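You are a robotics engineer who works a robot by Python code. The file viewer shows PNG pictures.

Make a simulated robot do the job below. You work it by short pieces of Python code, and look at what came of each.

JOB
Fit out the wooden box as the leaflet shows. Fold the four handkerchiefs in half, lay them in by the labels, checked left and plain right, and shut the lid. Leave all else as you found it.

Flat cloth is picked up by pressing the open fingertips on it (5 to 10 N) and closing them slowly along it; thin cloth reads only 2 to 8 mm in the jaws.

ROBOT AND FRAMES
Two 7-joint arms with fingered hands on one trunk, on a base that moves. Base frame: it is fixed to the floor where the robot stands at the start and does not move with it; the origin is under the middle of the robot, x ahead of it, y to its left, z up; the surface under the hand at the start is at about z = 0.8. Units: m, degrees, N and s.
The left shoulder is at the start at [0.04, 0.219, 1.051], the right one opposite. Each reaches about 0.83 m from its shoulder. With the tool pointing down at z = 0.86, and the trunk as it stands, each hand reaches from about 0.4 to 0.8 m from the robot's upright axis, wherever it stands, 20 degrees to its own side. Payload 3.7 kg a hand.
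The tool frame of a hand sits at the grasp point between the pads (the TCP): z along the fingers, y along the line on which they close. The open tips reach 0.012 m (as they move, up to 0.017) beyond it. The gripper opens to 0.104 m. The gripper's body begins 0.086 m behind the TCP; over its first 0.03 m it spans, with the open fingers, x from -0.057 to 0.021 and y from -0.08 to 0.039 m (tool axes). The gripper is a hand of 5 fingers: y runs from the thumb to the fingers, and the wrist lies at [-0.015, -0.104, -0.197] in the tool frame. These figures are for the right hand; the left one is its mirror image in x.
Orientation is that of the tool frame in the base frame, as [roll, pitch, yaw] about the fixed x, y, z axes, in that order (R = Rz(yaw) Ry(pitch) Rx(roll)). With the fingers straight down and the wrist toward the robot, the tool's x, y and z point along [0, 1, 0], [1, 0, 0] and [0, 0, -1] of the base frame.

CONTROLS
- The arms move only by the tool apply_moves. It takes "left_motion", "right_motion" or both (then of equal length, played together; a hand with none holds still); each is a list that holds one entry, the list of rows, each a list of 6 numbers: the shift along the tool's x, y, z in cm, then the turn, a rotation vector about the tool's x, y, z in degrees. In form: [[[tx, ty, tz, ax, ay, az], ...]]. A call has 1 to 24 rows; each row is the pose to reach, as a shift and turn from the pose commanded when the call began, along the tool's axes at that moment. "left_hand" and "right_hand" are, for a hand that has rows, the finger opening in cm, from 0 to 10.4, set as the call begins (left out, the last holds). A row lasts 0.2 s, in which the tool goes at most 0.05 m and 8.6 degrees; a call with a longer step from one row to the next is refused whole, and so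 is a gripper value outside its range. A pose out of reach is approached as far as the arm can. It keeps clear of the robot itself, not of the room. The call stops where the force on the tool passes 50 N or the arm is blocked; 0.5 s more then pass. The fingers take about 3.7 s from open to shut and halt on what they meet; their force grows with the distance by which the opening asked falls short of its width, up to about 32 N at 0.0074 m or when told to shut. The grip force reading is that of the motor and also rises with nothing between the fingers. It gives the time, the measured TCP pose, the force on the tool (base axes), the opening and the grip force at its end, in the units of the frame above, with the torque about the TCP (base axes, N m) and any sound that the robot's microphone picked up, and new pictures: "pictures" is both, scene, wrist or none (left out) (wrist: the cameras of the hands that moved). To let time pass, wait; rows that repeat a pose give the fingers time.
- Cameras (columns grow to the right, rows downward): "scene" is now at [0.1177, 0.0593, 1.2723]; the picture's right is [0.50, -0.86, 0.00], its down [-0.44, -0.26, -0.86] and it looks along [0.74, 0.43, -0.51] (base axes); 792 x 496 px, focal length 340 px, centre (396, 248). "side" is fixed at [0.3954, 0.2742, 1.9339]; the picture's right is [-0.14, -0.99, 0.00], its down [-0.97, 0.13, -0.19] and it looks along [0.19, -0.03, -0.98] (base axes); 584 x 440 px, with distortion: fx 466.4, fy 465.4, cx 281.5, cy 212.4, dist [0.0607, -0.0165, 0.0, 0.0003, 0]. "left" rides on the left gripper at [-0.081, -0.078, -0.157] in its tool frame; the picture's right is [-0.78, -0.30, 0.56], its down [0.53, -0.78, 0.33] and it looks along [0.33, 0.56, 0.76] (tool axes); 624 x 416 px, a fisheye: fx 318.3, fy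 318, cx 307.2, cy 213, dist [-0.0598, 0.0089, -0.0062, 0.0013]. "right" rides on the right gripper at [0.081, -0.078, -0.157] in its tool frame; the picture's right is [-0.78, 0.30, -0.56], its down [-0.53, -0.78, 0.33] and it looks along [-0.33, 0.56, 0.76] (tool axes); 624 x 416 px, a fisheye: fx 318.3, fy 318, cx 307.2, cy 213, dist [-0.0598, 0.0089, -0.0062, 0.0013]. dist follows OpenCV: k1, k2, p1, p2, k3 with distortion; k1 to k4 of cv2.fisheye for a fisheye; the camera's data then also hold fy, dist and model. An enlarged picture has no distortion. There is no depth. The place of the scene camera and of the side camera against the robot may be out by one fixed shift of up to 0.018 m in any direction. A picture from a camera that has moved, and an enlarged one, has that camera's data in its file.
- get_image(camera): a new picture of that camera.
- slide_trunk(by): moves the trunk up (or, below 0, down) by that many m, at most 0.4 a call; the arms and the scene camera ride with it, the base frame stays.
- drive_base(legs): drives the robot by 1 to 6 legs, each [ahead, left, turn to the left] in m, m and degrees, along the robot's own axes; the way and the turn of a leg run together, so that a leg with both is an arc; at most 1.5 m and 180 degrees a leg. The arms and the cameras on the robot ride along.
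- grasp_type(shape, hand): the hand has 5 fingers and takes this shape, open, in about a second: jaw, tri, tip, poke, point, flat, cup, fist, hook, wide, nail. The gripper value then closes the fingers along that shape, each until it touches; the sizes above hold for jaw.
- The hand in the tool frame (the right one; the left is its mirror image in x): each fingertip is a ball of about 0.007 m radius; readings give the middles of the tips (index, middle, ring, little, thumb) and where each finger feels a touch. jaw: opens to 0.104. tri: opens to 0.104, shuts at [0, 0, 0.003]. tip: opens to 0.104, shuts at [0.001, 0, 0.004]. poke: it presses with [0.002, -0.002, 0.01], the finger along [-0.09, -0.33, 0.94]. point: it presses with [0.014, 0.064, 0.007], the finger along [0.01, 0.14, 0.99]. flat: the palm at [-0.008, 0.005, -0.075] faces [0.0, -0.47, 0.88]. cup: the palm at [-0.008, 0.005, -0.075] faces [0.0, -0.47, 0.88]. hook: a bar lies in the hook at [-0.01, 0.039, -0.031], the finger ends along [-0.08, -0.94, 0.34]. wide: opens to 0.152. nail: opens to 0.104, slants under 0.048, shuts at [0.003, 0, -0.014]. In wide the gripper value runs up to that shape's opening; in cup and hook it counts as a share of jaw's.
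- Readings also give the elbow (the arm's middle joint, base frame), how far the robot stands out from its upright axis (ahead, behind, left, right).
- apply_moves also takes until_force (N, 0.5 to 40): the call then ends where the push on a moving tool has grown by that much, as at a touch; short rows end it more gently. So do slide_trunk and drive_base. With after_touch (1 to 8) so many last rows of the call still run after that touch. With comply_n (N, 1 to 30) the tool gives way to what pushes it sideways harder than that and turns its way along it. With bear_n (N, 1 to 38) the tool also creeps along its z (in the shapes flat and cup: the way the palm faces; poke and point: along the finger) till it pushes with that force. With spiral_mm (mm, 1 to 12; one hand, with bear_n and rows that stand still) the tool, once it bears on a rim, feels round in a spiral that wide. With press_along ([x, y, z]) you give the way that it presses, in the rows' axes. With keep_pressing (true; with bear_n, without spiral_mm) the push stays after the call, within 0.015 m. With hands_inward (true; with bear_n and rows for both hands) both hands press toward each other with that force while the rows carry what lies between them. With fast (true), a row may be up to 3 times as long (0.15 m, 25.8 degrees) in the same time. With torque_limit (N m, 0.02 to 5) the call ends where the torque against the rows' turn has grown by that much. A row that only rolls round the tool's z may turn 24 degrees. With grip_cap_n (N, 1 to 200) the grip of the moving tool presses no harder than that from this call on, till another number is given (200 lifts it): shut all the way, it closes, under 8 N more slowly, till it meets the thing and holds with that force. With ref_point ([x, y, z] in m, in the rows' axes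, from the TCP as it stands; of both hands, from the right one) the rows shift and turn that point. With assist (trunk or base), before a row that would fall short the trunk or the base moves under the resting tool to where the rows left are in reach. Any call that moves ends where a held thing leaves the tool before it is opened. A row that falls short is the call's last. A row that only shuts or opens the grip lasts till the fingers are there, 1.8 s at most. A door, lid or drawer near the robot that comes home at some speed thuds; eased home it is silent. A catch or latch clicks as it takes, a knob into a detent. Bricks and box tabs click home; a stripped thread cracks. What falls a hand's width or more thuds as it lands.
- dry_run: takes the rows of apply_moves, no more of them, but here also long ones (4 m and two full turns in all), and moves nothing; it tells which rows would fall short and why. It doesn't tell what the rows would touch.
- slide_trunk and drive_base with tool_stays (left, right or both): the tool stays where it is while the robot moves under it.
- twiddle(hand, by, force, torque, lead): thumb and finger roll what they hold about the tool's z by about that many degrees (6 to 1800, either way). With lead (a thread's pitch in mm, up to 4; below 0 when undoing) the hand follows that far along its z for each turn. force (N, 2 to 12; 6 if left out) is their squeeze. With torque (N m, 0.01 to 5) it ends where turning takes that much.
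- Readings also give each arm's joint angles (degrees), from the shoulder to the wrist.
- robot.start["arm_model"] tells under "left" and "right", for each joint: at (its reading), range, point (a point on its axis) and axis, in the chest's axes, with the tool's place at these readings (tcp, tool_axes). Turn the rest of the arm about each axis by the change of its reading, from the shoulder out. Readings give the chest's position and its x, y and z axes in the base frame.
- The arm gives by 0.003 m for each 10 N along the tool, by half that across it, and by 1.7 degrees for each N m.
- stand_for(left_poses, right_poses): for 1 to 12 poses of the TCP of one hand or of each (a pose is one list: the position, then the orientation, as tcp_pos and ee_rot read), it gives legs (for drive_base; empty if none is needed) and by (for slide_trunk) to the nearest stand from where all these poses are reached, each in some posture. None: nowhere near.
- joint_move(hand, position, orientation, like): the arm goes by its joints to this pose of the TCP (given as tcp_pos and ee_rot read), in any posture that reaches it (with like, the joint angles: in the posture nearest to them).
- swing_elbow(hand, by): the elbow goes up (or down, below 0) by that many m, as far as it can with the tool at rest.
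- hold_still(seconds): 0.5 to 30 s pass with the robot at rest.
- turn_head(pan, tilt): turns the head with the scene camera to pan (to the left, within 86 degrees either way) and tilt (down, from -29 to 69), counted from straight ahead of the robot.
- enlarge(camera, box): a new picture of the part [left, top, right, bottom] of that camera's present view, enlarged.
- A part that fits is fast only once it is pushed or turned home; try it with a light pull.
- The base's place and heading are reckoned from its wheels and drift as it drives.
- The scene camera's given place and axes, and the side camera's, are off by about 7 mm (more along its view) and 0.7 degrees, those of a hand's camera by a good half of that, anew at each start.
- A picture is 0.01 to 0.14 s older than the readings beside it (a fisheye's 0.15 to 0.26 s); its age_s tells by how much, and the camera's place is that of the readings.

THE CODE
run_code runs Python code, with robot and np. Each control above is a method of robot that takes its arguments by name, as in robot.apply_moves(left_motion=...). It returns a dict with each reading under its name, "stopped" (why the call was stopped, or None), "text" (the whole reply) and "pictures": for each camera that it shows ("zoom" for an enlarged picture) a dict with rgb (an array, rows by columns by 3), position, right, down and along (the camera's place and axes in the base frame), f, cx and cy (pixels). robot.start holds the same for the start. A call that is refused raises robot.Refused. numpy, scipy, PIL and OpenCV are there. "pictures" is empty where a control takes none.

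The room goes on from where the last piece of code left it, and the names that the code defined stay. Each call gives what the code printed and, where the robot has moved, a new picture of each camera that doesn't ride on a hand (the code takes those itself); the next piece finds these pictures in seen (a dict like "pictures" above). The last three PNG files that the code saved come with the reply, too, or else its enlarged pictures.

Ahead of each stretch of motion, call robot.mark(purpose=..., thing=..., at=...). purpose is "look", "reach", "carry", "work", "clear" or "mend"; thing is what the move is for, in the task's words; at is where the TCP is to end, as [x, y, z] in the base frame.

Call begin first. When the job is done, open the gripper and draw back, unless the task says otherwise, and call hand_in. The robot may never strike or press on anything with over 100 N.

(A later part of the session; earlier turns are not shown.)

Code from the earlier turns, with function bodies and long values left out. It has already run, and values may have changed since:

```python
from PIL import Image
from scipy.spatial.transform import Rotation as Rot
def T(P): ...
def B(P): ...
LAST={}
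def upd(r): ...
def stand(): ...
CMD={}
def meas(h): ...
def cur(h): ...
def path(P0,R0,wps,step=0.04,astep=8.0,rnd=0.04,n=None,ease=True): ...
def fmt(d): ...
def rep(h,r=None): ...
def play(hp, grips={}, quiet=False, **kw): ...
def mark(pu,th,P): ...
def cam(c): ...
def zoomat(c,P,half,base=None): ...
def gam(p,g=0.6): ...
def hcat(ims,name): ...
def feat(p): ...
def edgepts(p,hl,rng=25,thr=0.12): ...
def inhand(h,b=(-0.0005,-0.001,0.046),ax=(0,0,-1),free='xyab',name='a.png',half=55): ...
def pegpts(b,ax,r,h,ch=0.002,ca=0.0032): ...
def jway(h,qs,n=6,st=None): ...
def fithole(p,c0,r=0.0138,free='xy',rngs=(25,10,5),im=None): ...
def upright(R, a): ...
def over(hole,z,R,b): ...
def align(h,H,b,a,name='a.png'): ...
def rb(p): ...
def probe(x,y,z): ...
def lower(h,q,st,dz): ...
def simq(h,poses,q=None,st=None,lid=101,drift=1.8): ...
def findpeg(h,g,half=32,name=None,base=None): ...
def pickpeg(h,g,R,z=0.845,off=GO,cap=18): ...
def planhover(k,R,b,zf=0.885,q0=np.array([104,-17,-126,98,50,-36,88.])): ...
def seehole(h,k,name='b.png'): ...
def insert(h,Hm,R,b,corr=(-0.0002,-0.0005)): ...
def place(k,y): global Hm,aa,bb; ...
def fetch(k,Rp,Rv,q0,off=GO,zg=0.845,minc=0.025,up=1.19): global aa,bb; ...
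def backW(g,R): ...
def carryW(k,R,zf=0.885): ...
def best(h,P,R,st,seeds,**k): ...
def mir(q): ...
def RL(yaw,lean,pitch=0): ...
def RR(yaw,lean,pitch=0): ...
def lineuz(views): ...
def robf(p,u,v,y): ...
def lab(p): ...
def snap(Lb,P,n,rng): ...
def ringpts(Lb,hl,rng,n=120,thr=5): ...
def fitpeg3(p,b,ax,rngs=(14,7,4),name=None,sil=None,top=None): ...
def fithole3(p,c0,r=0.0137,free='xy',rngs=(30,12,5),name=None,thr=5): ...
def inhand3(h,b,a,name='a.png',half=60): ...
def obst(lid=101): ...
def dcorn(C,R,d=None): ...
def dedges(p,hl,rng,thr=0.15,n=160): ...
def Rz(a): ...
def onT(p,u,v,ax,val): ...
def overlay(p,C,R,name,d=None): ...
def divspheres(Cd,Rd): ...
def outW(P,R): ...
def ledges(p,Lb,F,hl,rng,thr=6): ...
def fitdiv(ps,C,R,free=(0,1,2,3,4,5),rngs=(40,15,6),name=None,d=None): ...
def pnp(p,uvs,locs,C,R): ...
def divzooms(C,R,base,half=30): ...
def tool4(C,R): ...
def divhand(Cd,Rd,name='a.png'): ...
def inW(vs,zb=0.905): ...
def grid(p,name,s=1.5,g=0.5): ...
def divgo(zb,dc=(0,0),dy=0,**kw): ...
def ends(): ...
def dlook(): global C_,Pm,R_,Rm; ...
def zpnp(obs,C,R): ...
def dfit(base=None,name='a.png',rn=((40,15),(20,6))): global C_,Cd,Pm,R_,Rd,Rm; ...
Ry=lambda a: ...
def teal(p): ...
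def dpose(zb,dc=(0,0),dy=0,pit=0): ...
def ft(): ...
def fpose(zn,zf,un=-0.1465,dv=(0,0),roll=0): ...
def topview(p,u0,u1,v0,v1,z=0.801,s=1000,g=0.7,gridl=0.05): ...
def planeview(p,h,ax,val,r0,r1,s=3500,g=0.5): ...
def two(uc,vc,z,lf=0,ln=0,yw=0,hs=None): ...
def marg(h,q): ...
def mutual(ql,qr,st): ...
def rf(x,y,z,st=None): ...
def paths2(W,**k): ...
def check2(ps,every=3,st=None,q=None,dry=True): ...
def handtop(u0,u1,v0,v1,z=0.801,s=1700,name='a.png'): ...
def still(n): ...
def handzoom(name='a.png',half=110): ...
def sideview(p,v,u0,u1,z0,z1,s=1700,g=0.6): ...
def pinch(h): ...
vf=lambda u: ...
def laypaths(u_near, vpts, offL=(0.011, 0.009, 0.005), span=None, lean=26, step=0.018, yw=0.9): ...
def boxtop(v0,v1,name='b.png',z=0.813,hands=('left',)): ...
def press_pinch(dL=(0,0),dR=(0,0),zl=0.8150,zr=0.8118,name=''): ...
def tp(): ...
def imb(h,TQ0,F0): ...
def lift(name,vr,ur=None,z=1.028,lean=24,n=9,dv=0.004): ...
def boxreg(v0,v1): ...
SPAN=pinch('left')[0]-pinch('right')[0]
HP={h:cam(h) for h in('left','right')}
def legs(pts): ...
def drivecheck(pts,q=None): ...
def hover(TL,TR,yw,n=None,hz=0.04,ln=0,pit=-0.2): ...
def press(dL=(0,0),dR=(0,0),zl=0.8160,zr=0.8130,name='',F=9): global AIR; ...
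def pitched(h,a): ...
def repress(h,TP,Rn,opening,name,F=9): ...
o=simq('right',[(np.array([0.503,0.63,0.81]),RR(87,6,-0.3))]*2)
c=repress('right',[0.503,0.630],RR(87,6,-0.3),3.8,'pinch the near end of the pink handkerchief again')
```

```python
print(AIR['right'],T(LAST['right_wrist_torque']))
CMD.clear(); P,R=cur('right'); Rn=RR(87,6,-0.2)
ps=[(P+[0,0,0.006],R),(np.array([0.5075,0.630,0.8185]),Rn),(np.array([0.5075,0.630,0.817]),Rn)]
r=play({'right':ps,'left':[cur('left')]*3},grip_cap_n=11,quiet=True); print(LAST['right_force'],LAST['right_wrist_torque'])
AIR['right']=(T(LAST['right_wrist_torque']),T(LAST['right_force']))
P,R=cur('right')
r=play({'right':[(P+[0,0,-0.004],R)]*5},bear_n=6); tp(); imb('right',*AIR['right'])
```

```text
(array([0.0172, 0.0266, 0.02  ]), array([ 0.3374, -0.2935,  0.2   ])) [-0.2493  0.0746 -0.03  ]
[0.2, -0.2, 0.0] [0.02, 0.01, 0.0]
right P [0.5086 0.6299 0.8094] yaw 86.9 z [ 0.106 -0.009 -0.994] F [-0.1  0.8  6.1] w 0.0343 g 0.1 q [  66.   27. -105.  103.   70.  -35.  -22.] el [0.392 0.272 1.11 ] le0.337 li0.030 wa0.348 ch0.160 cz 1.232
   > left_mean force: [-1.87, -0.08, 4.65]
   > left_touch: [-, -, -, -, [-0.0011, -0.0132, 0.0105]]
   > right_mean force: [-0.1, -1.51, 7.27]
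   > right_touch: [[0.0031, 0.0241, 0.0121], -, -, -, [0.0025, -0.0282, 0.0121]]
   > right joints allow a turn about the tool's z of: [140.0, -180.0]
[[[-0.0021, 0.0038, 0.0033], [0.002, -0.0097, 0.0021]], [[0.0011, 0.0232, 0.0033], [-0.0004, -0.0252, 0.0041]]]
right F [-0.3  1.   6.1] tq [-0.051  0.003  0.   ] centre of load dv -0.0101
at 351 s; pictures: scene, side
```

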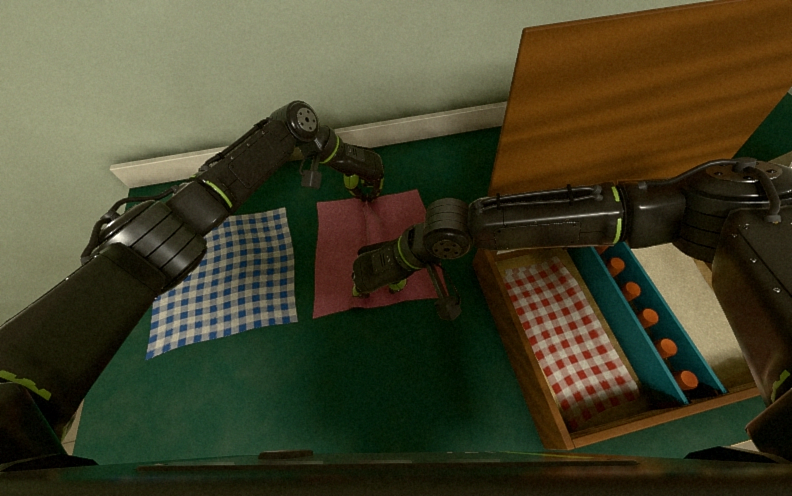

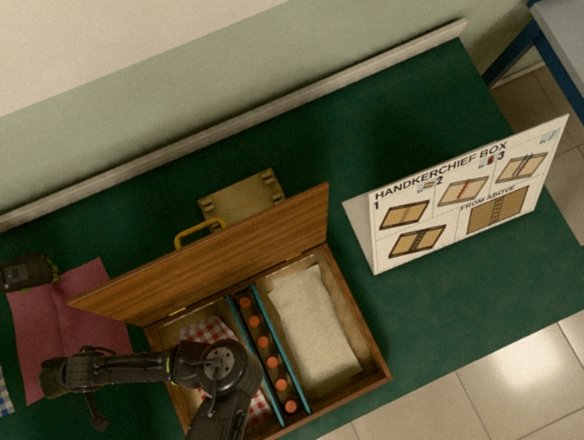

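```python
mark('work','pinch the pink handkerchief on its middle line',meas('right')[0])
r=play({'right':[cur('right')]*4},{'right':0},bear_n=7,grip_cap_n=7); tp()
handzoom('b.png')
handtop(0.44,0.81,0.45,0.81,z=0.801,s=1650)
```

```text
right P [0.5083 0.6272 0.8092] yaw 86.9 z [ 0.104 -0.014 -0.994] F [-1.1 -3.8  7.2] w 0.0046 g 7.1 q [  66.   27. -105.  103.   70.  -35.  -22.] el [0.392 0.271 1.11 ] le0.336 li0.030 wa0.349 ch0.160 cz 1.232
   > left_mean force: [-2.46, 0.39, 5.03]
   > left_touch: [-, -, -, -, [-0.0012, -0.0125, 0.011]]
   > right_mean force: [0.05, -3.7, 7.28]
   > right_touch: [-, -, -, -, [0.0027, -0.0187, 0.0115]]
   > right joints allow a turn about the tool's z of: [140.0, -180.0]
[[[-0.0021, 0.0038, 0.0033], [0.002, -0.0097, 0.0021]], [[0.0032, -0.0015, 0.002], [-0.0002, -0.0152, 0.0032]]]
at 354 s; pictures: scene, side, b.png, a.png
```

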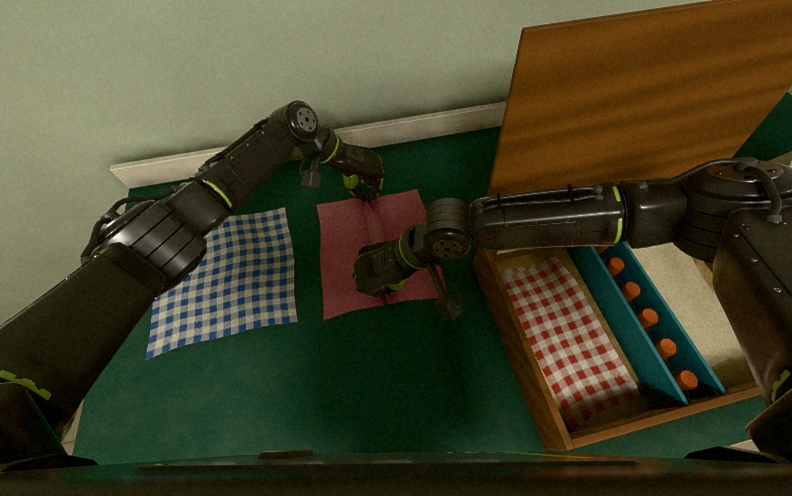

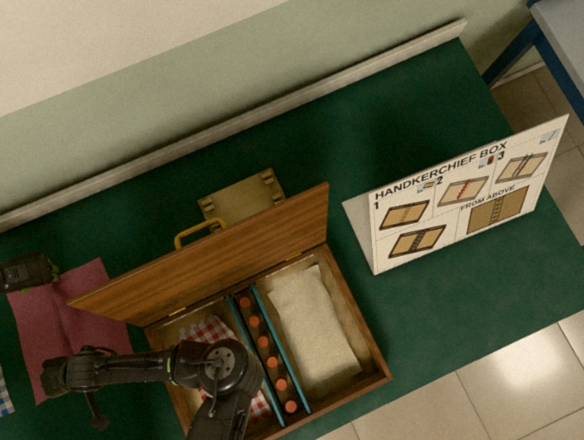

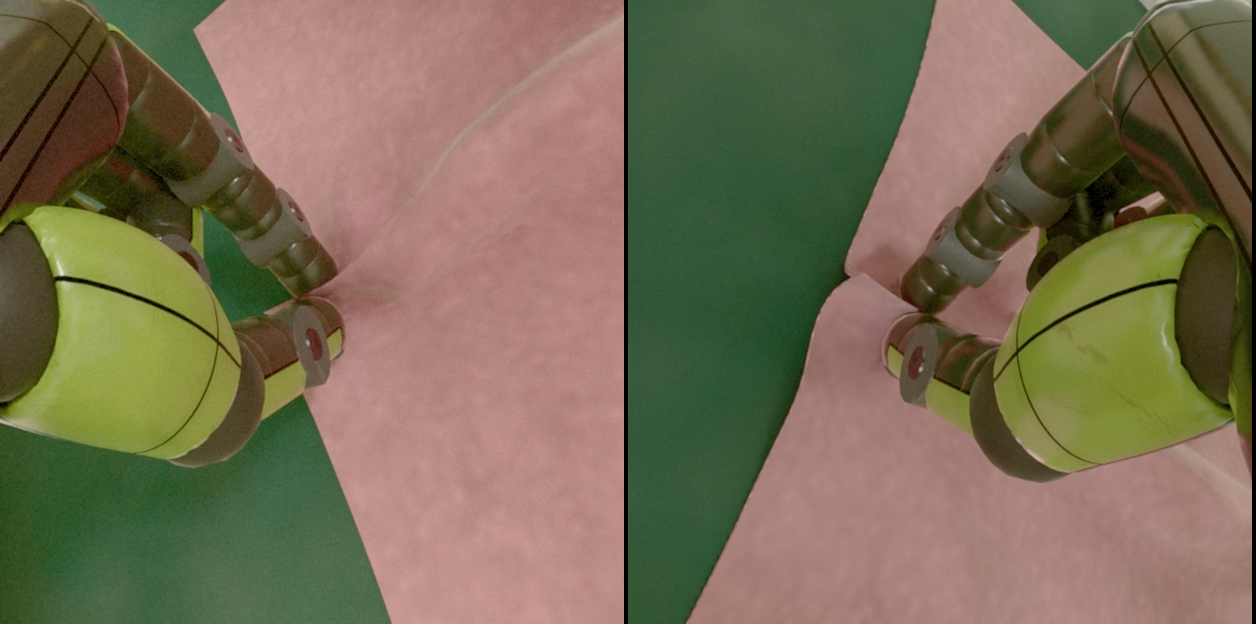

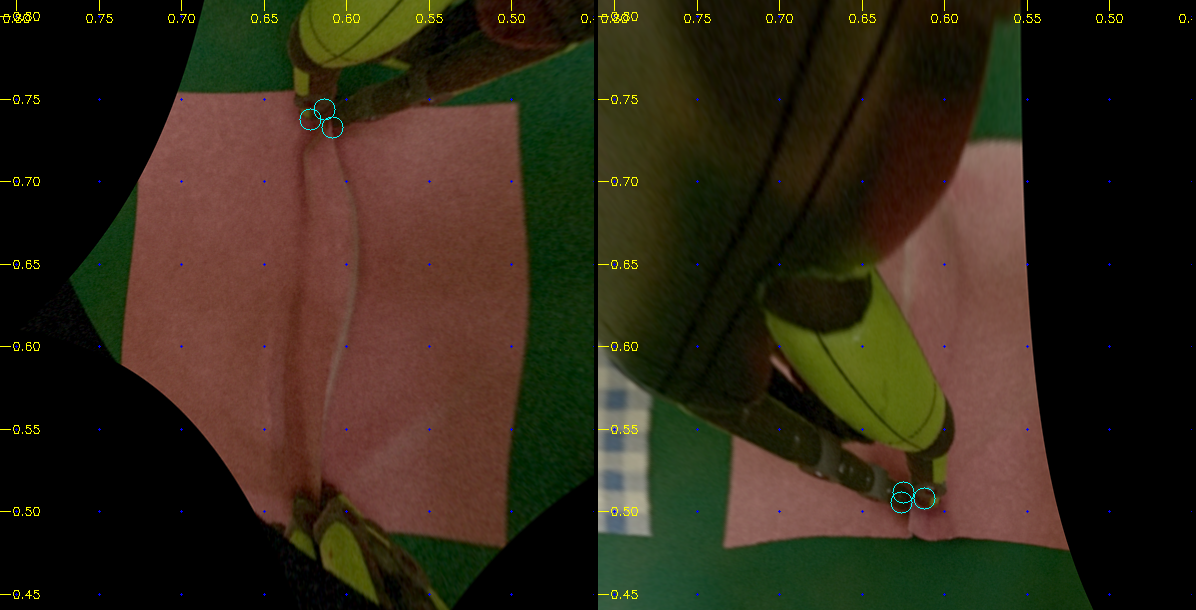

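```python
print(stand() if callable(stand) else stand)
```

```text
(np.float64(0.16620026376491265), np.float64(0.6698163347698186), np.float64(-11.790459967959709), np.float64(1.2317000000000002))
at 354 s; pictures: none, as the robot has not moved
```

```python
for h in('left','right'): rep(h)
print(pinch('left'),pinch('right'),SPAN)
sc=cam('scene'); sd=cam('side')
Image.fromarray(sc['rgb']).save('a.png'); Image.fromarray(sd['rgb']).resize((1168,880)).save('b.png')
HP.update({h:cam(h) for h in('left','right')}); hcat([gam(HP['left'],0.7),gam(HP['right'],0.7)],'c.png')
```

```text
left P [0.7352 0.6123 0.8118] yaw -93.1 z [ 0.001 -0.005 -1.   ] F [-2.2  0.9  5. ] w 0.0053 g 10.8 q [ 55.  14. -56.  47.  84. -63. -66.] el [0.516 0.882 1.061] le0.698 li0.230 wa0.102 ch0.134 cz 1.232
right P [0.5083 0.6272 0.8092] yaw 86.9 z [ 0.104 -0.014 -0.994] F [-1.1 -3.8  7.2] w 0.0046 g 7.1 q [  66.   27. -105.  103.   70.  -35.  -22.] el [0.392 0.271 1.11 ] le0.336 li0.030 wa0.349 ch0.160 cz 1.232
[0.7353 0.6153 0.8091] [0.5066 0.6189 0.8065] 0.23210091500684582
at 354 s; pictures: a.png, b.png, c.png
```

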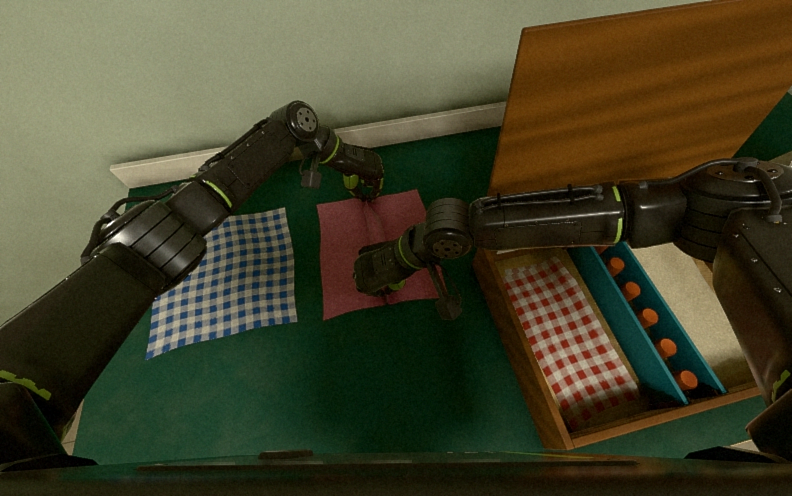

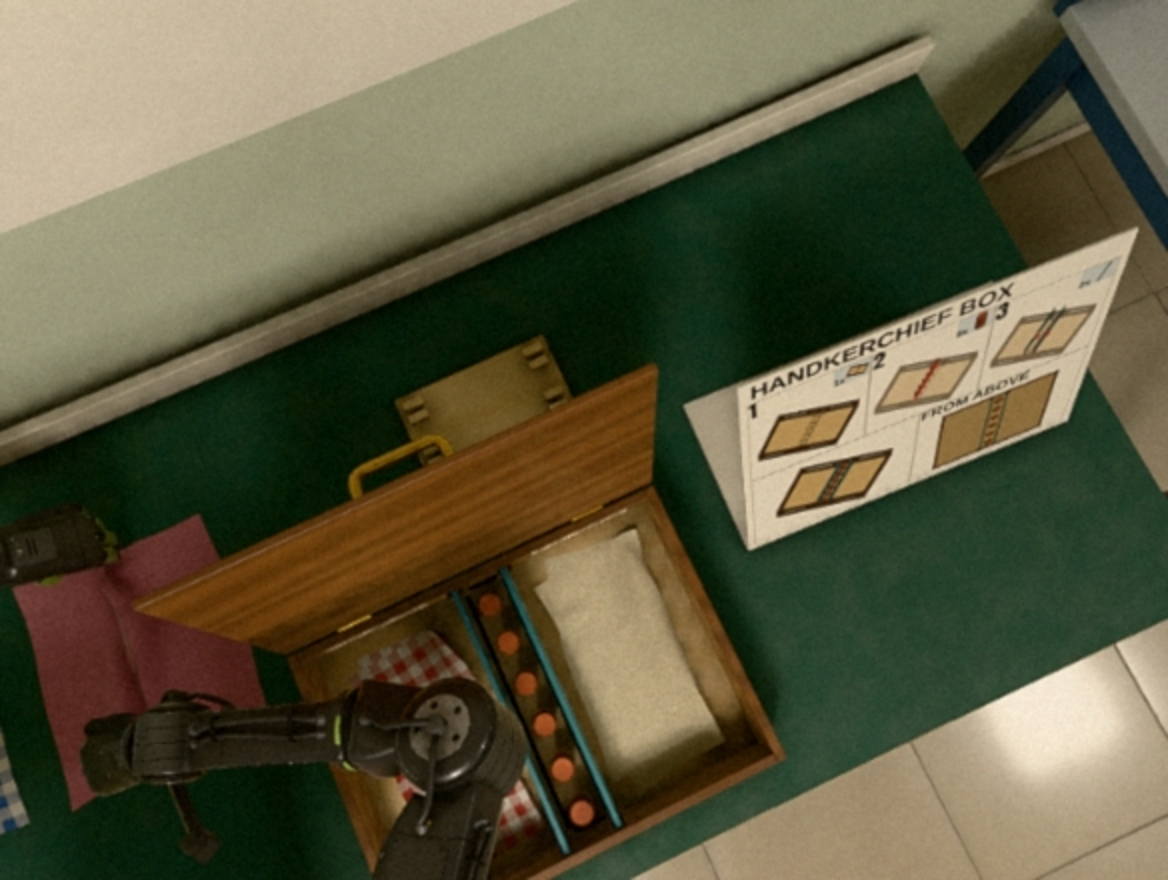

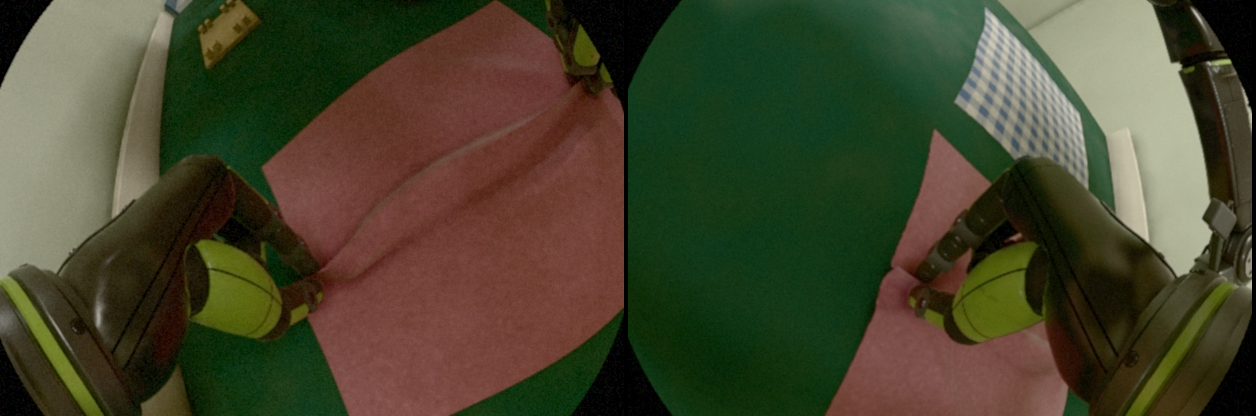

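```python
def liftplan(vr,ur=None,z=1.028,lean=24,n=9,dv=0.004,yw=0.9,back=0.0):
    CMD.clear(); pr,pl=pinch('right'),pinch('left'); span=np.linalg.norm((pl-pr)[:2]); ur=pr[0] if ur is None else ur; PS={}
    d=Rz(yw-0.9)@np.array([span-0.001,dv,0.005])
    for h in('left','right'):
        P,R=cur(h); loc=R.T@(pinch(h)-P); Rn=RL(-90+yw,lean) if h=='left' else RR(90+yw,0)
        p=np.array([ur,vr,z])+(d if h=='left' else 0)
        PS[h]=[(P+[0,0,dd],R) for dd in(0.002,0.006,0.014)]+path(P+[0,0,0.014],R,[(P+[-back,0,0.06],R),(p-Rn@loc,Rn)],n=n,step=0.03)
    return PS
for vr,ur in[(0.62,0.46),(0.62,0.44),(0.64,0.44)]:
    PS=liftplan(vr,ur,back=0.008); print(vr,ur); q=check2(PS,every=4,dry=False)
```

```text
0.62 0.46
3 l [55, 16, -55, 54, 82, -66, -61] e0.000 le0.694 li0.225 wa0.104 ch0.140 | r [66, 28, -99, 107, 69, -41, -21] e0.000 le0.332 li0.036 wa0.352 ch0.144 mu0.110
7 l [57, 28, -55, 86, 72, -67, -39] e0.000 le0.677 li0.185 wa0.155 ch0.169 | r [73, 31, -90, 119, 80, -53, -16] e0.000 le0.327 li0.059 wa0.371 ch0.117 mu0.076
11 l [62, 33, -55, 106, 62, -71, -24] e0.000 le0.675 li0.154 wa0.193 ch0.187 | r [80, 31, -81, 123, 94, -62, -14] e0.000 le0.332 li0.077 wa0.379 ch0.109 mu0.037
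min {'left': 'le0.674 li0.154 wa0.102 ch0.134', 'right': 'le0.327 li0.030 wa0.349 ch0.109'} mutual 0.037 err 0.0000
0.62 0.44
3 l [55, 16, -55, 54, 82, -66, -61] e0.000 le0.694 li0.225 wa0.104 ch0.140 | r [66, 28, -99, 107, 69, -41, -21] e0.000 le0.332 li0.036 wa0.352 ch0.144 mu0.110
7 l [56, 28, -55, 89, 71, -67, -37] e0.000 le0.675 li0.178 wa0.164 ch0.170 | r [73, 32, -91, 121, 78, -53, -14] e0.000 le0.325 li0.067 wa0.380 ch0.108 mu0.075
11 l [61, 34, -56, 111, 61, -72, -20] e0.000 le0.672 li0.145 wa0.213 ch0.189 | r [80, 32, -81, 127, 92, -62, -10] e0.000 le0.330 li0.094 wa0.399 ch0.089 mu0.037
min {'left': 'le0.672 li0.145 wa0.102 ch0.134', 'right': 'le0.325 li0.030 wa0.349 ch0.089'} mutual 0.037 err 0.0000
0.64 0.44
3 l [55, 16, -55, 54, 82, -66, -61] e0.000 le0.694 li0.225 wa0.104 ch0.140 | r [66, 28, -99, 107, 69, -41, -21] e0.000 le0.332 li0.036 wa0.352 ch0.144 mu0.110
7 l [56, 30, -55, 90, 72, -68, -37] e0.000 le0.684 li0.185 wa0.164 ch0.173 | r [73, 30, -91, 120, 77, -53, -13] e0.000 le0.329 li0.069 wa0.380 ch0.106 mu0.075
11 l [60, 38, -54, 113, 62, -71, -22] e0.000 le0.692 li0.163 wa0.213 ch0.195 | r [80, 28, -81, 126, 90, -62, -7] e0.000 le0.339 li0.094 wa0.399 ch0.085 mu0.037
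min {'left': 'le0.684 li0.163 wa0.102 ch0.134', 'right': 'le0.328 li0.030 wa0.349 ch0.085'} mutual 0.037 err 0.0000
at 354 s; pictures: none, as the robot has not moved
```

```python
PS=liftplan(0.62,0.46,back=0.008)
mark('work','fold the pink handkerchief',PS['left'][-1][0])
r=play(PS,grip_cap_n=11); tp()
HP.update({h:cam(h) for h in('left','right')}); hcat([gam(HP['left'],0.7),gam(HP['right'],0.7)],'a.png')
a,b=pinch('right'),pinch('left'); print(a,b)
hcat([gam(zoomat('left',B(b+[0.005,0,-0.1]),50,HP['left']),0.6),gam(zoomat('right',B(a+[-0.015,0,-0.1]),50,HP['right']),0.6)],'b.png')
```

```text
left P [0.6872 0.6232 1.0334] yaw -89.0 z [ 0.405  0.008 -0.914] F [-1.4  1.1  0.2] w 0.0053 g 11.2 q [ 62.  33. -56. 106.  62. -71. -23.] el [0.523 0.984 1.115] le0.674 li0.154 wa0.193 ch0.188 cz 1.232
right P [0.4611 0.6284 1.0283] yaw 91.3 z [ 0.003  0.005 -1.   ] F [ 0.5 -0.1 -0.2] w 0.0 g 4.9 q [ 88.  33. -89. 124.  97. -54. -15.] el [0.399 0.24  1.223] le0.339 li0.077 wa0.380 ch0.107 cz 1.232
   > left joints allow a turn about the tool's z of: [170.0, -80.0]
   > right joints allow a turn about the tool's z of: [150.0, -180.0]
[[[-0.0021, 0.0038, 0.0033], [0.002, -0.0097, 0.0021]], [[0.0032, -0.0015, 0.002], [-0.0018, -0.0147, 0.003]]]
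[0.4606 0.6203 1.0258] [0.6882 0.6262 1.0309]
at 358 s; pictures: scene, side, a.png, b.png
```

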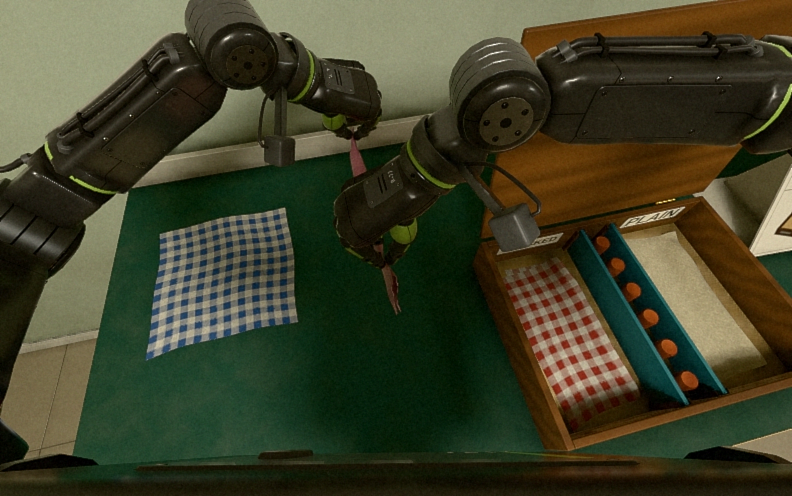

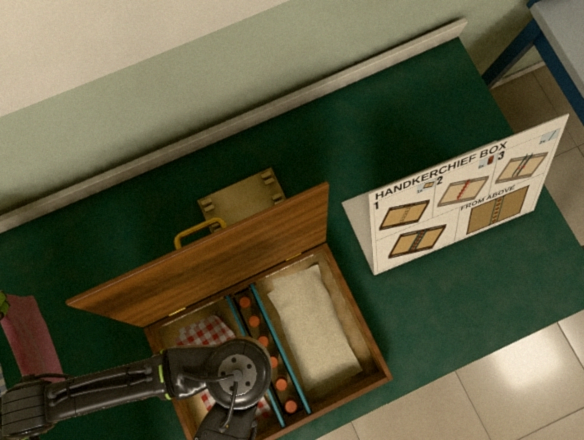

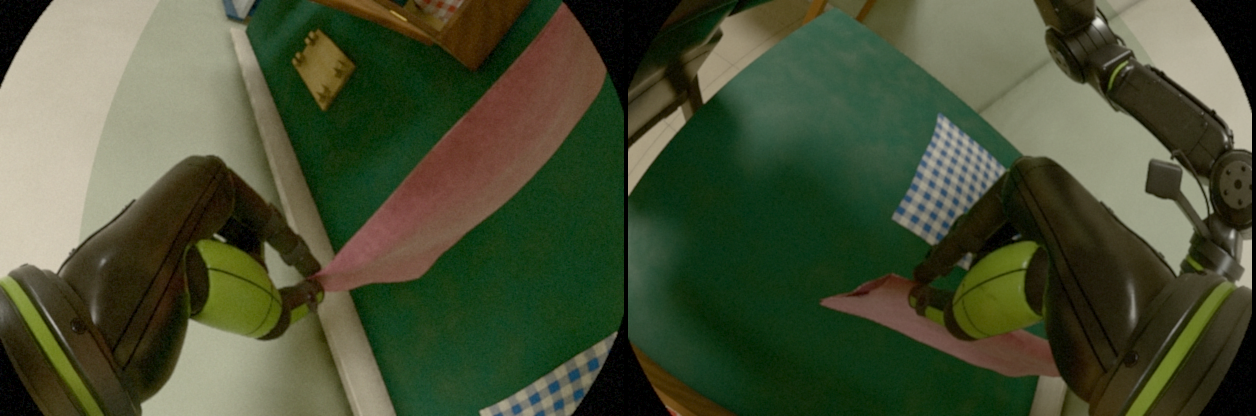

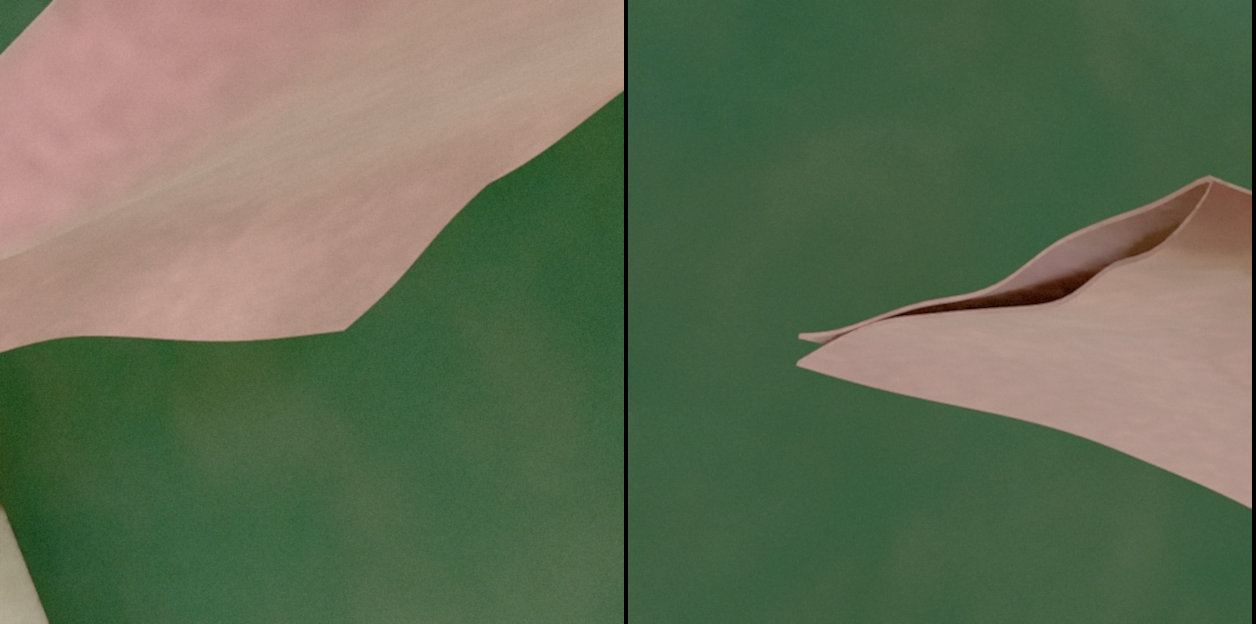

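```python
print(stand()); a,b=pinch('right'),pinch('left'); SPAN=float(np.linalg.norm((b-a)[:2])); print(SPAN,np.degrees(np.arctan2(*(b-a)[1::-1])))
st0=stand()
def rel_to(st1,P):
    d=Rz(-st0[2])@(np.array(P)-[st0[0],st0[1],0]); return Rz(st1[2])@d+[st1[0],st1[1],0]
for hd in(-11.3,):
    st1=(-0.036,0.23,hd,st0[3]); print(rel_to(st1,a),rel_to(st1,b))
    drivecheck([(-0.015,0.66,-11.8),(-0.036,0.58,hd),(-0.036,0.23,hd)])
    drivecheck([(-0.036,0.63,hd),(-0.036,0.23,hd)])
    # lay simulation
    PS={}
    for h in('left','right'):
        P,R=cur(h); loc=R.T@(pinch(h)-P); P1=rel_to(st1,P); R1=Rz(hd-st0[2])@R; Rn=RL(-90+1.5,27) if h=='left' else RR(91.5,0)
        W=[(np.array([0.266,v+0.004,z+0.004])+([SPAN,0.011,0.005] if h=='left' else 0)-Rn@loc,Rn) for v,z in[(0.178,0.985),(0.187,0.948),(0.177,0.930),(0.095,0.843),(0.0615,0.832)]]
        PS[h]=path(P1,R1,W,step=0.018,rnd=0.012,n=16)
    check2(PS,every=4,st=st1,dry=False)
```

```text
(np.float64(0.1677585813139869), np.float64(0.670653978140381), np.float64(-11.790459967959709), np.float64(1.2319000000000002))
0.22764815338259445 1.48460361079264
[0.2572 0.1822 1.0258] [0.4848 0.19   1.0309]
{'lleaf': 0.244, 'llid': 0.057, 'lwall': 0.193, 'lchest': 0.188, 'rleaf': 0.313, 'rlid': 0.077, 'rwall': 0.38, 'rchest': 0.107}
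{'lleaf': 0.244, 'llid': 0.057, 'lwall': 0.193, 'lchest': 0.188, 'rleaf': 0.313, 'rlid': 0.077, 'rwall': 0.38, 'rchest': 0.107}
3 l [56, 36, -60, 106, 55, -61, -25] e0.000 le0.243 li0.044 wa0.392 ch0.187 | r [79, 31, -91, 120, 89, -53, -17] e0.000 le0.283 li0.232 wa0.573 ch0.115 mu0.032
7 l [52, 31, -64, 100, 49, -56, -25] e0.000 le0.212 li0.034 wa0.392 ch0.171 | r [70, 35, -92, 118, 84, -52, -25] e0.000 le0.256 li0.221 wa0.573 ch0.120 mu0.032
11 l [50, 23, -67, 90, 42, -51, -24] e0.000 le0.163 li0.025 wa0.392 ch0.146 | r [63, 42, -91, 114, 85, -50, -38] e0.000 le0.216 li0.213 wa0.573 ch0.132 mu0.032
15 l [50, 14, -69, 79, 39, -47, -24] e0.000 le0.113 li0.021 wa0.392 ch0.122 | r [57, 48, -87, 111, 90, -51, -50] e0.000 le0.184 li0.209 wa0.573 ch0.155 mu0.032
min {'left': 'le0.113 li0.021 wa0.392 ch0.122', 'right': 'le0.184 li0.209 wa0.573 ch0.109'} mutual 0.032 err 0.0000
at 358 s; pictures: none, as the robot has not moved
```

```python
mark('carry','pink handkerchief to the PLAIN compartment',[0.26,0.182,1.028])
r=upd(robot.drive_base(legs=legs([(-0.015,0.655,-11.8),(-0.036,0.58,-11.3),(-0.036,0.23,-11.3)]))); CMD.clear()
print(r['stopped'],stand()); 
for h in('left','right'): rep(h)
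print(pinch('right'),pinch('left'))
boxreg(-0.03,0.3); hcat([gam(HP['left'],0.7),gam(HP['right'],0.7)],'b.png')
```

```text
None (np.float64(-0.029144530096009567), np.float64(0.23634931005924856), np.float64(-11.675722688699208), np.float64(1.2321000000000002))
left P [0.4901 0.1901 1.0332] yaw -89.0 z [ 0.405  0.007 -0.914] F [-1.8  0.9  0.1] w 0.0053 g 11.2 q [ 62.  33. -56. 106.  62. -70. -23.] el [0.326 0.552 1.115] le0.246 li0.053 wa0.389 ch0.188 cz 1.232
right P [0.2642 0.1954 1.0279] yaw 91.4 z [ 0.003  0.007 -1.   ] F [ 0.2 -0.4  0. ] w 0.0 g 5.3 q [ 88.  33. -89. 124.  97. -54. -15.] el [ 0.202 -0.192  1.223] le0.309 li0.245 wa0.576 ch0.107 cz 1.232
[0.2637 0.1873 1.0253] [0.4911 0.1931 1.0307]
at 363 s; pictures: scene, side, a.png, c.png, b.png
```

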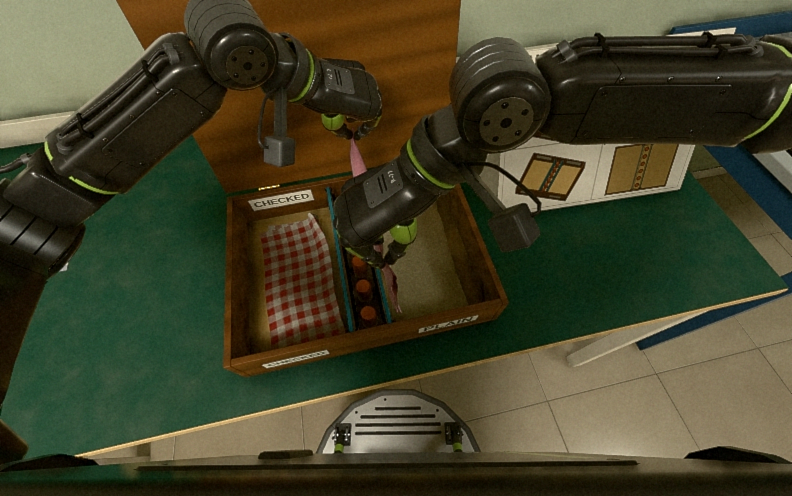

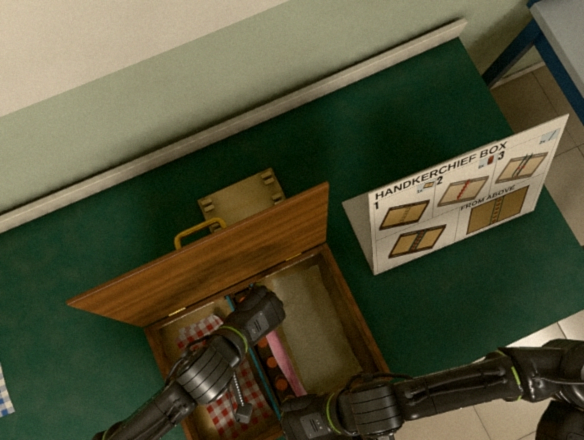

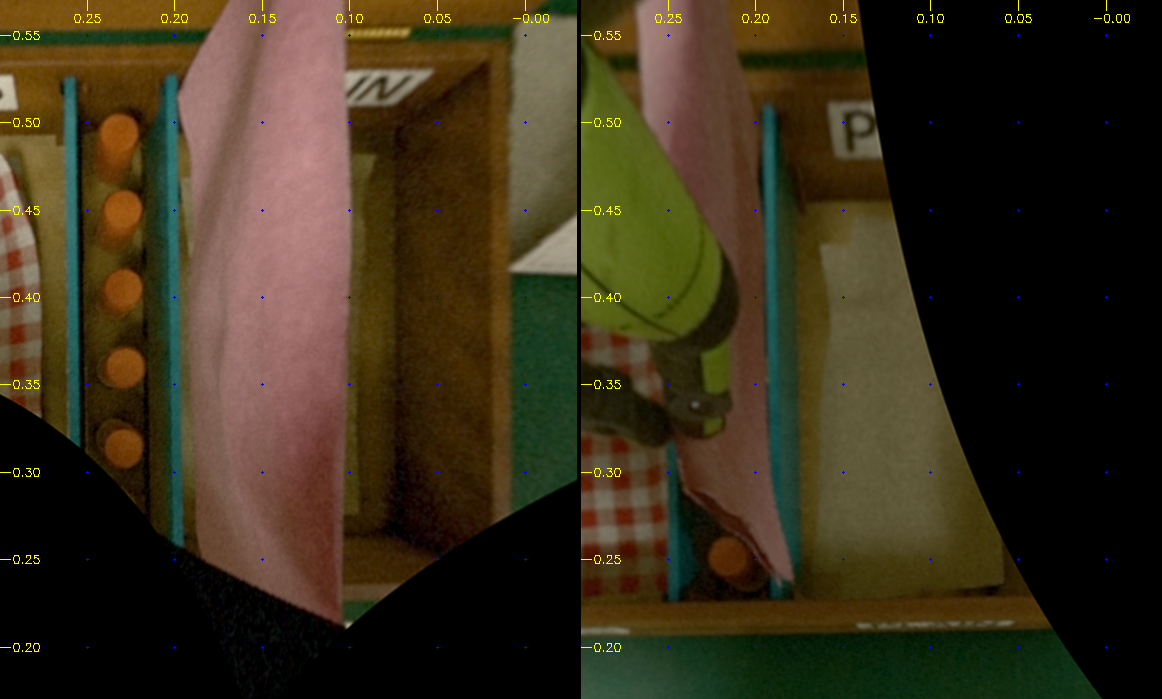

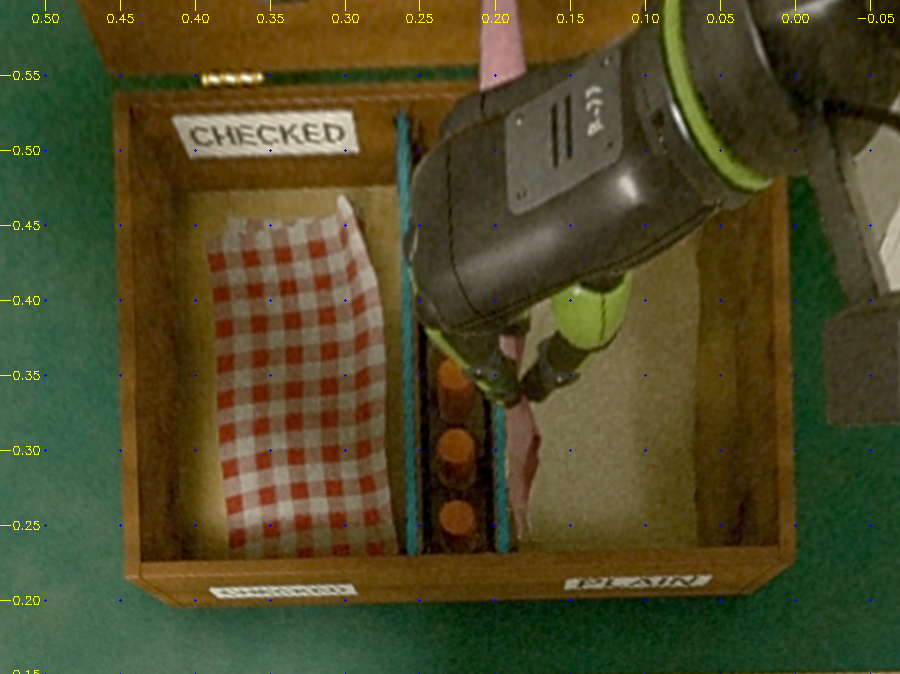

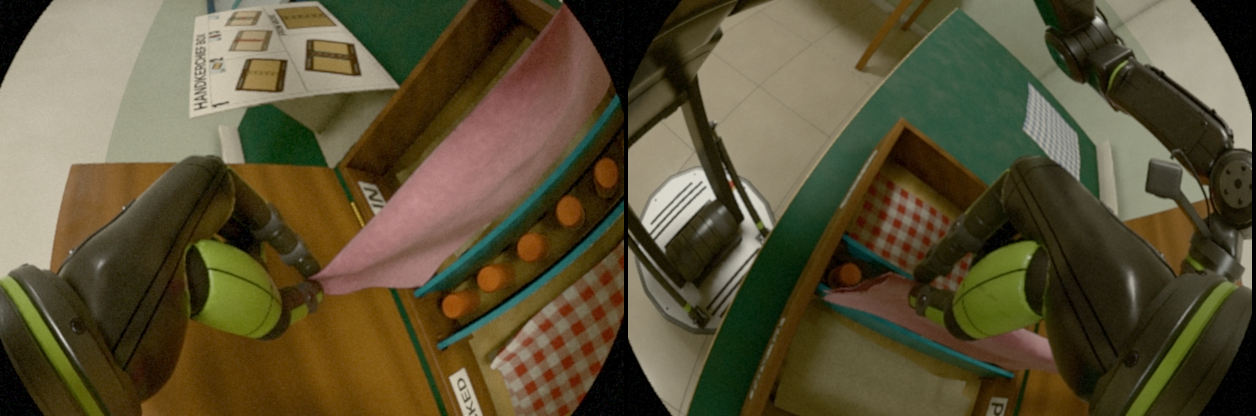

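```python
OFFL=(0.011,0.007+0.004,0.005)
PS=laypaths(0.2655,[(0.174,1.005),(0.174,0.985),(0.184,0.953)],offL=(0.011,0.009,0.005),span=SPAN,lean=26,yw=1.4)
check2(PS,every=3,dry=False)
mark('carry','pink handkerchief into the PLAIN compartment',[0.2655,0.0615,0.836])
r=play(PS); print(pinch('right'),pinch('left'))
HP.update({h:cam(h) for h in('left','right')}); hcat([gam(HP['left'],0.6),gam(HP['right'],0.6)],'a.png')
a,b=pinch('right'),pinch('left')
hcat([gam(zoomat('left',B(b+[0.005,0,-0.1]),50,HP['left']),0.5),gam(zoomat('right',B(a+[-0.015,0,-0.1]),50,HP['right']),0.5)],'b.png')
```

```text
2 l [59, 33, -59, 106, 56, -65, -23] e0.000 le0.233 li0.047 wa0.390 ch0.183 | r [81, 34, -90, 123, 92, -54, -18] e0.000 le0.291 li0.236 wa0.573 ch0.112 mu0.035
5 l [55, 35, -61, 105, 54, -60, -24] e0.000 le0.239 li0.040 wa0.390 ch0.184 | r [76, 32, -91, 121, 86, -54, -18] e0.000 le0.276 li0.229 wa0.573 ch0.110 mu0.035
min {'left': 'le0.233 li0.040 wa0.390 ch0.183', 'right': 'le0.276 li0.229 wa0.573 ch0.109'} mutual 0.035 err 0.0000
left P [0.4921 0.191  0.9602] yaw -88.6 z [ 0.437  0.012 -0.9  ] F [-1.6  1.1  0.3] w 0.0053 g 11.7 q [ 54.  34. -59. 105.  53. -62. -25.] el [0.306 0.558 1.081] le0.239 li0.040 wa0.390 ch0.180 cz 1.232
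right P [0.2664 0.1925 0.9558] yaw 91.3 z [-0.002 -0.004 -1.   ] F [ 0.3 -0.2  0. ] w 0.0 g 5.0 q [ 80.  33. -95. 121.  88. -50. -18.] el [ 0.199 -0.19   1.181] le0.278 li0.229 wa0.573 ch0.110 cz 1.232
   > left joints allow a turn about the tool's z of: [180.0, -70.0]
   > right joints allow a turn about the tool's z of: [150.0, -100.0]
[0.2658 0.1844 0.9533] [0.4932 0.194  0.9578]
at 365 s; pictures: scene, side, a.png, b.png
```

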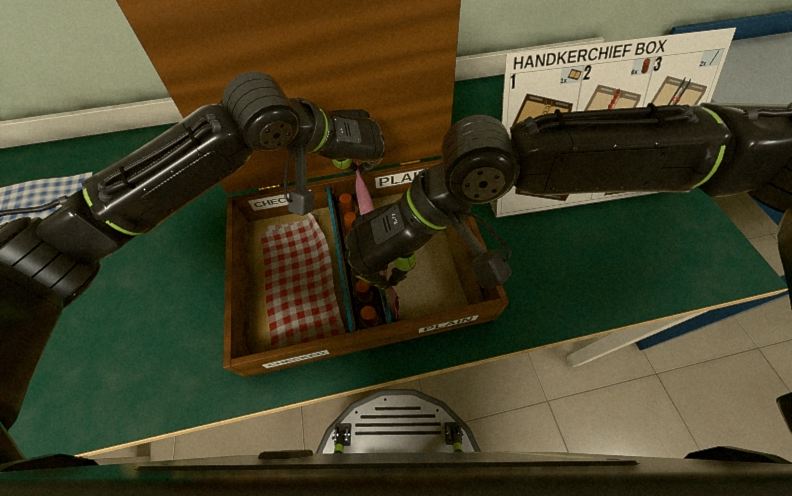

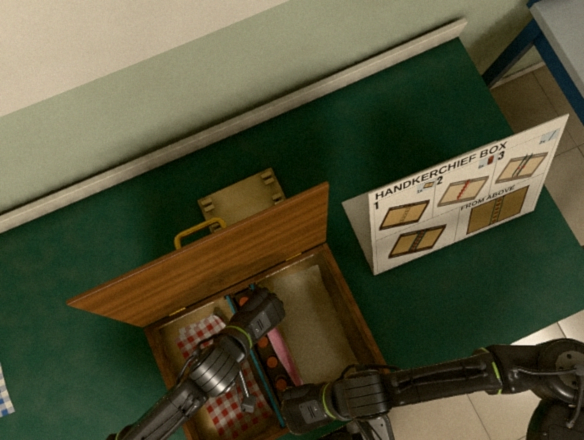

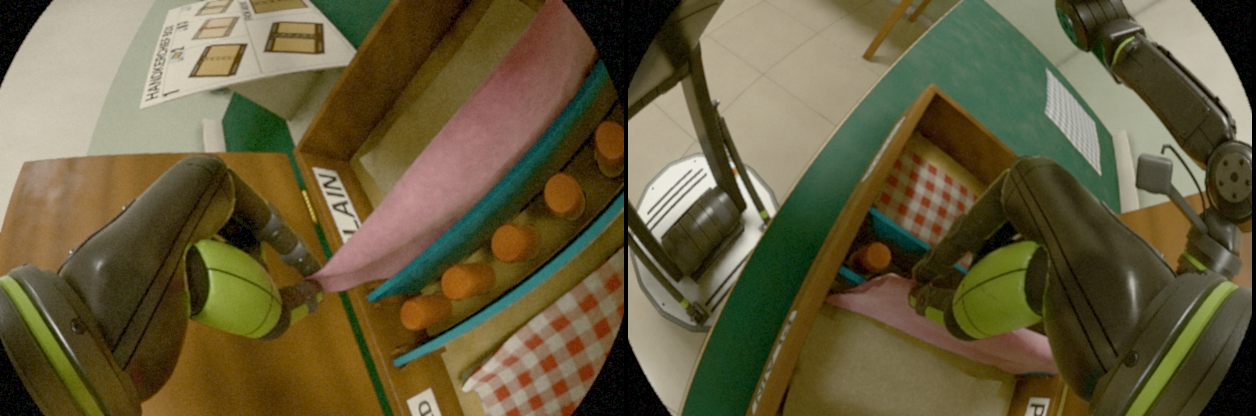

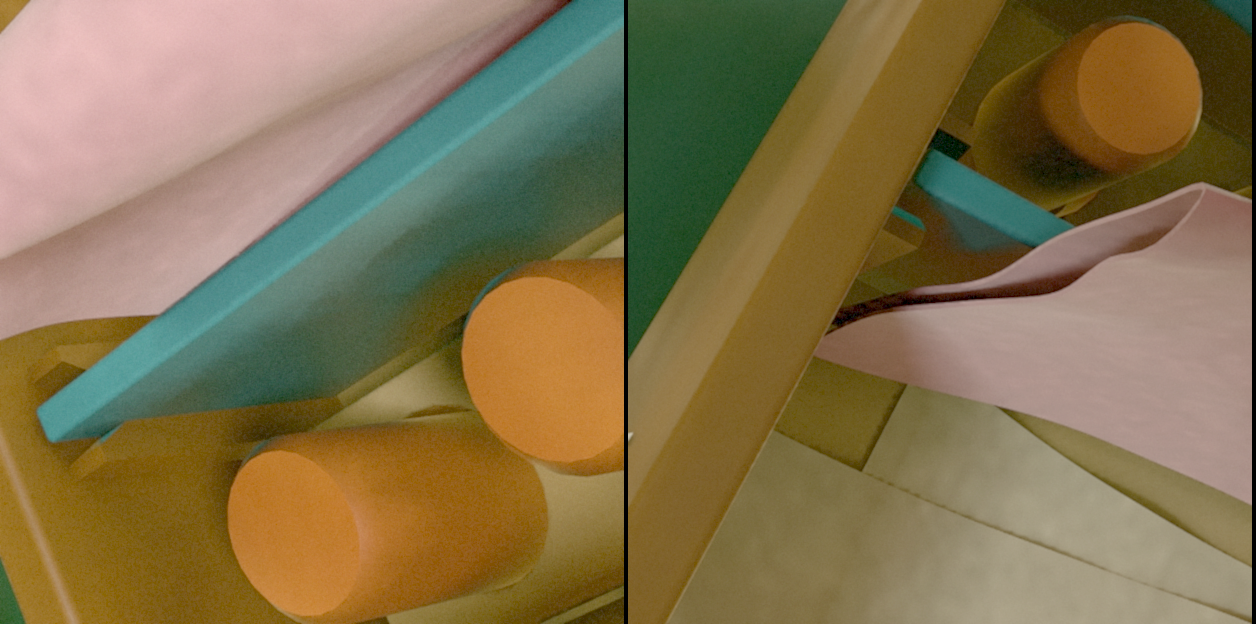

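```python
PS=laypaths(0.2655,[(0.176,0.934),(0.095,0.847),(0.0615,0.836)],offL=(0.011,0.009,0.005),span=SPAN,lean=27,yw=1.4)
check2(PS,every=4,dry=False)
r=play(PS); print(pinch('right'),pinch('left'))
HP.update({h:cam(h) for h in('left','right')}); hcat([gam(HP['left'],0.6),gam(HP['right'],0.6)],'a.png')
boxtop(-0.01,0.21,'b.png',z=0.817)
```

```text
3 l [51, 28, -64, 99, 45, -56, -23] e0.000 le0.198 li0.032 wa0.392 ch0.161 | r [71, 39, -95, 119, 85, -49, -28] e0.000 le0.249 li0.221 wa0.574 ch0.117 mu0.033
7 l [49, 19, -68, 87, 39, -50, -23] e0.000 le0.147 li0.023 wa0.392 ch0.135 | r [63, 45, -93, 114, 87, -48, -42] e0.000 le0.206 li0.212 wa0.574 ch0.135 mu0.033
10 l [49, 12, -69, 79, 37, -48, -22] e0.000 le0.108 li0.021 wa0.392 ch0.117 | r [58, 50, -90, 111, 91, -49, -52] e0.000 le0.181 li0.210 wa0.574 ch0.156 mu0.033
min {'left': 'le0.108 li0.021 wa0.391 ch0.117', 'right': 'le0.181 li0.210 wa0.574 ch0.111'} mutual 0.033 err 0.0000
left P [0.4915 0.0659 0.8436] yaw -88.7 z [ 0.454  0.011 -0.891] F [-1.6  1.4  0.2] w 0.0053 g 11.2 q [ 48.  12. -67.  79.  36. -49. -24.] el [0.295 0.44  1.028] le0.106 li0.021 wa0.392 ch0.114 cz 1.232
right P [0.2655 0.0696 0.8385] yaw 91.4 z [-0.002 -0.    -1.   ] F [ 0.4 -0.2  0.1] w 0.0 g 4.8 q [  68.   50. -101.  112.   95.  -43.  -52.] el [ 0.114 -0.25   1.144] le0.181 li0.211 wa0.574 ch0.155 cz 1.232
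   > left joints allow a turn about the tool's z of: [80.0, -60.0]
   > right joints allow a turn about the tool's z of: [130.0, -100.0]
[0.2649 0.0614 0.836 ] [0.4926 0.0689 0.8412]
at 368 s; pictures: scene, side, a.png, b.png
```

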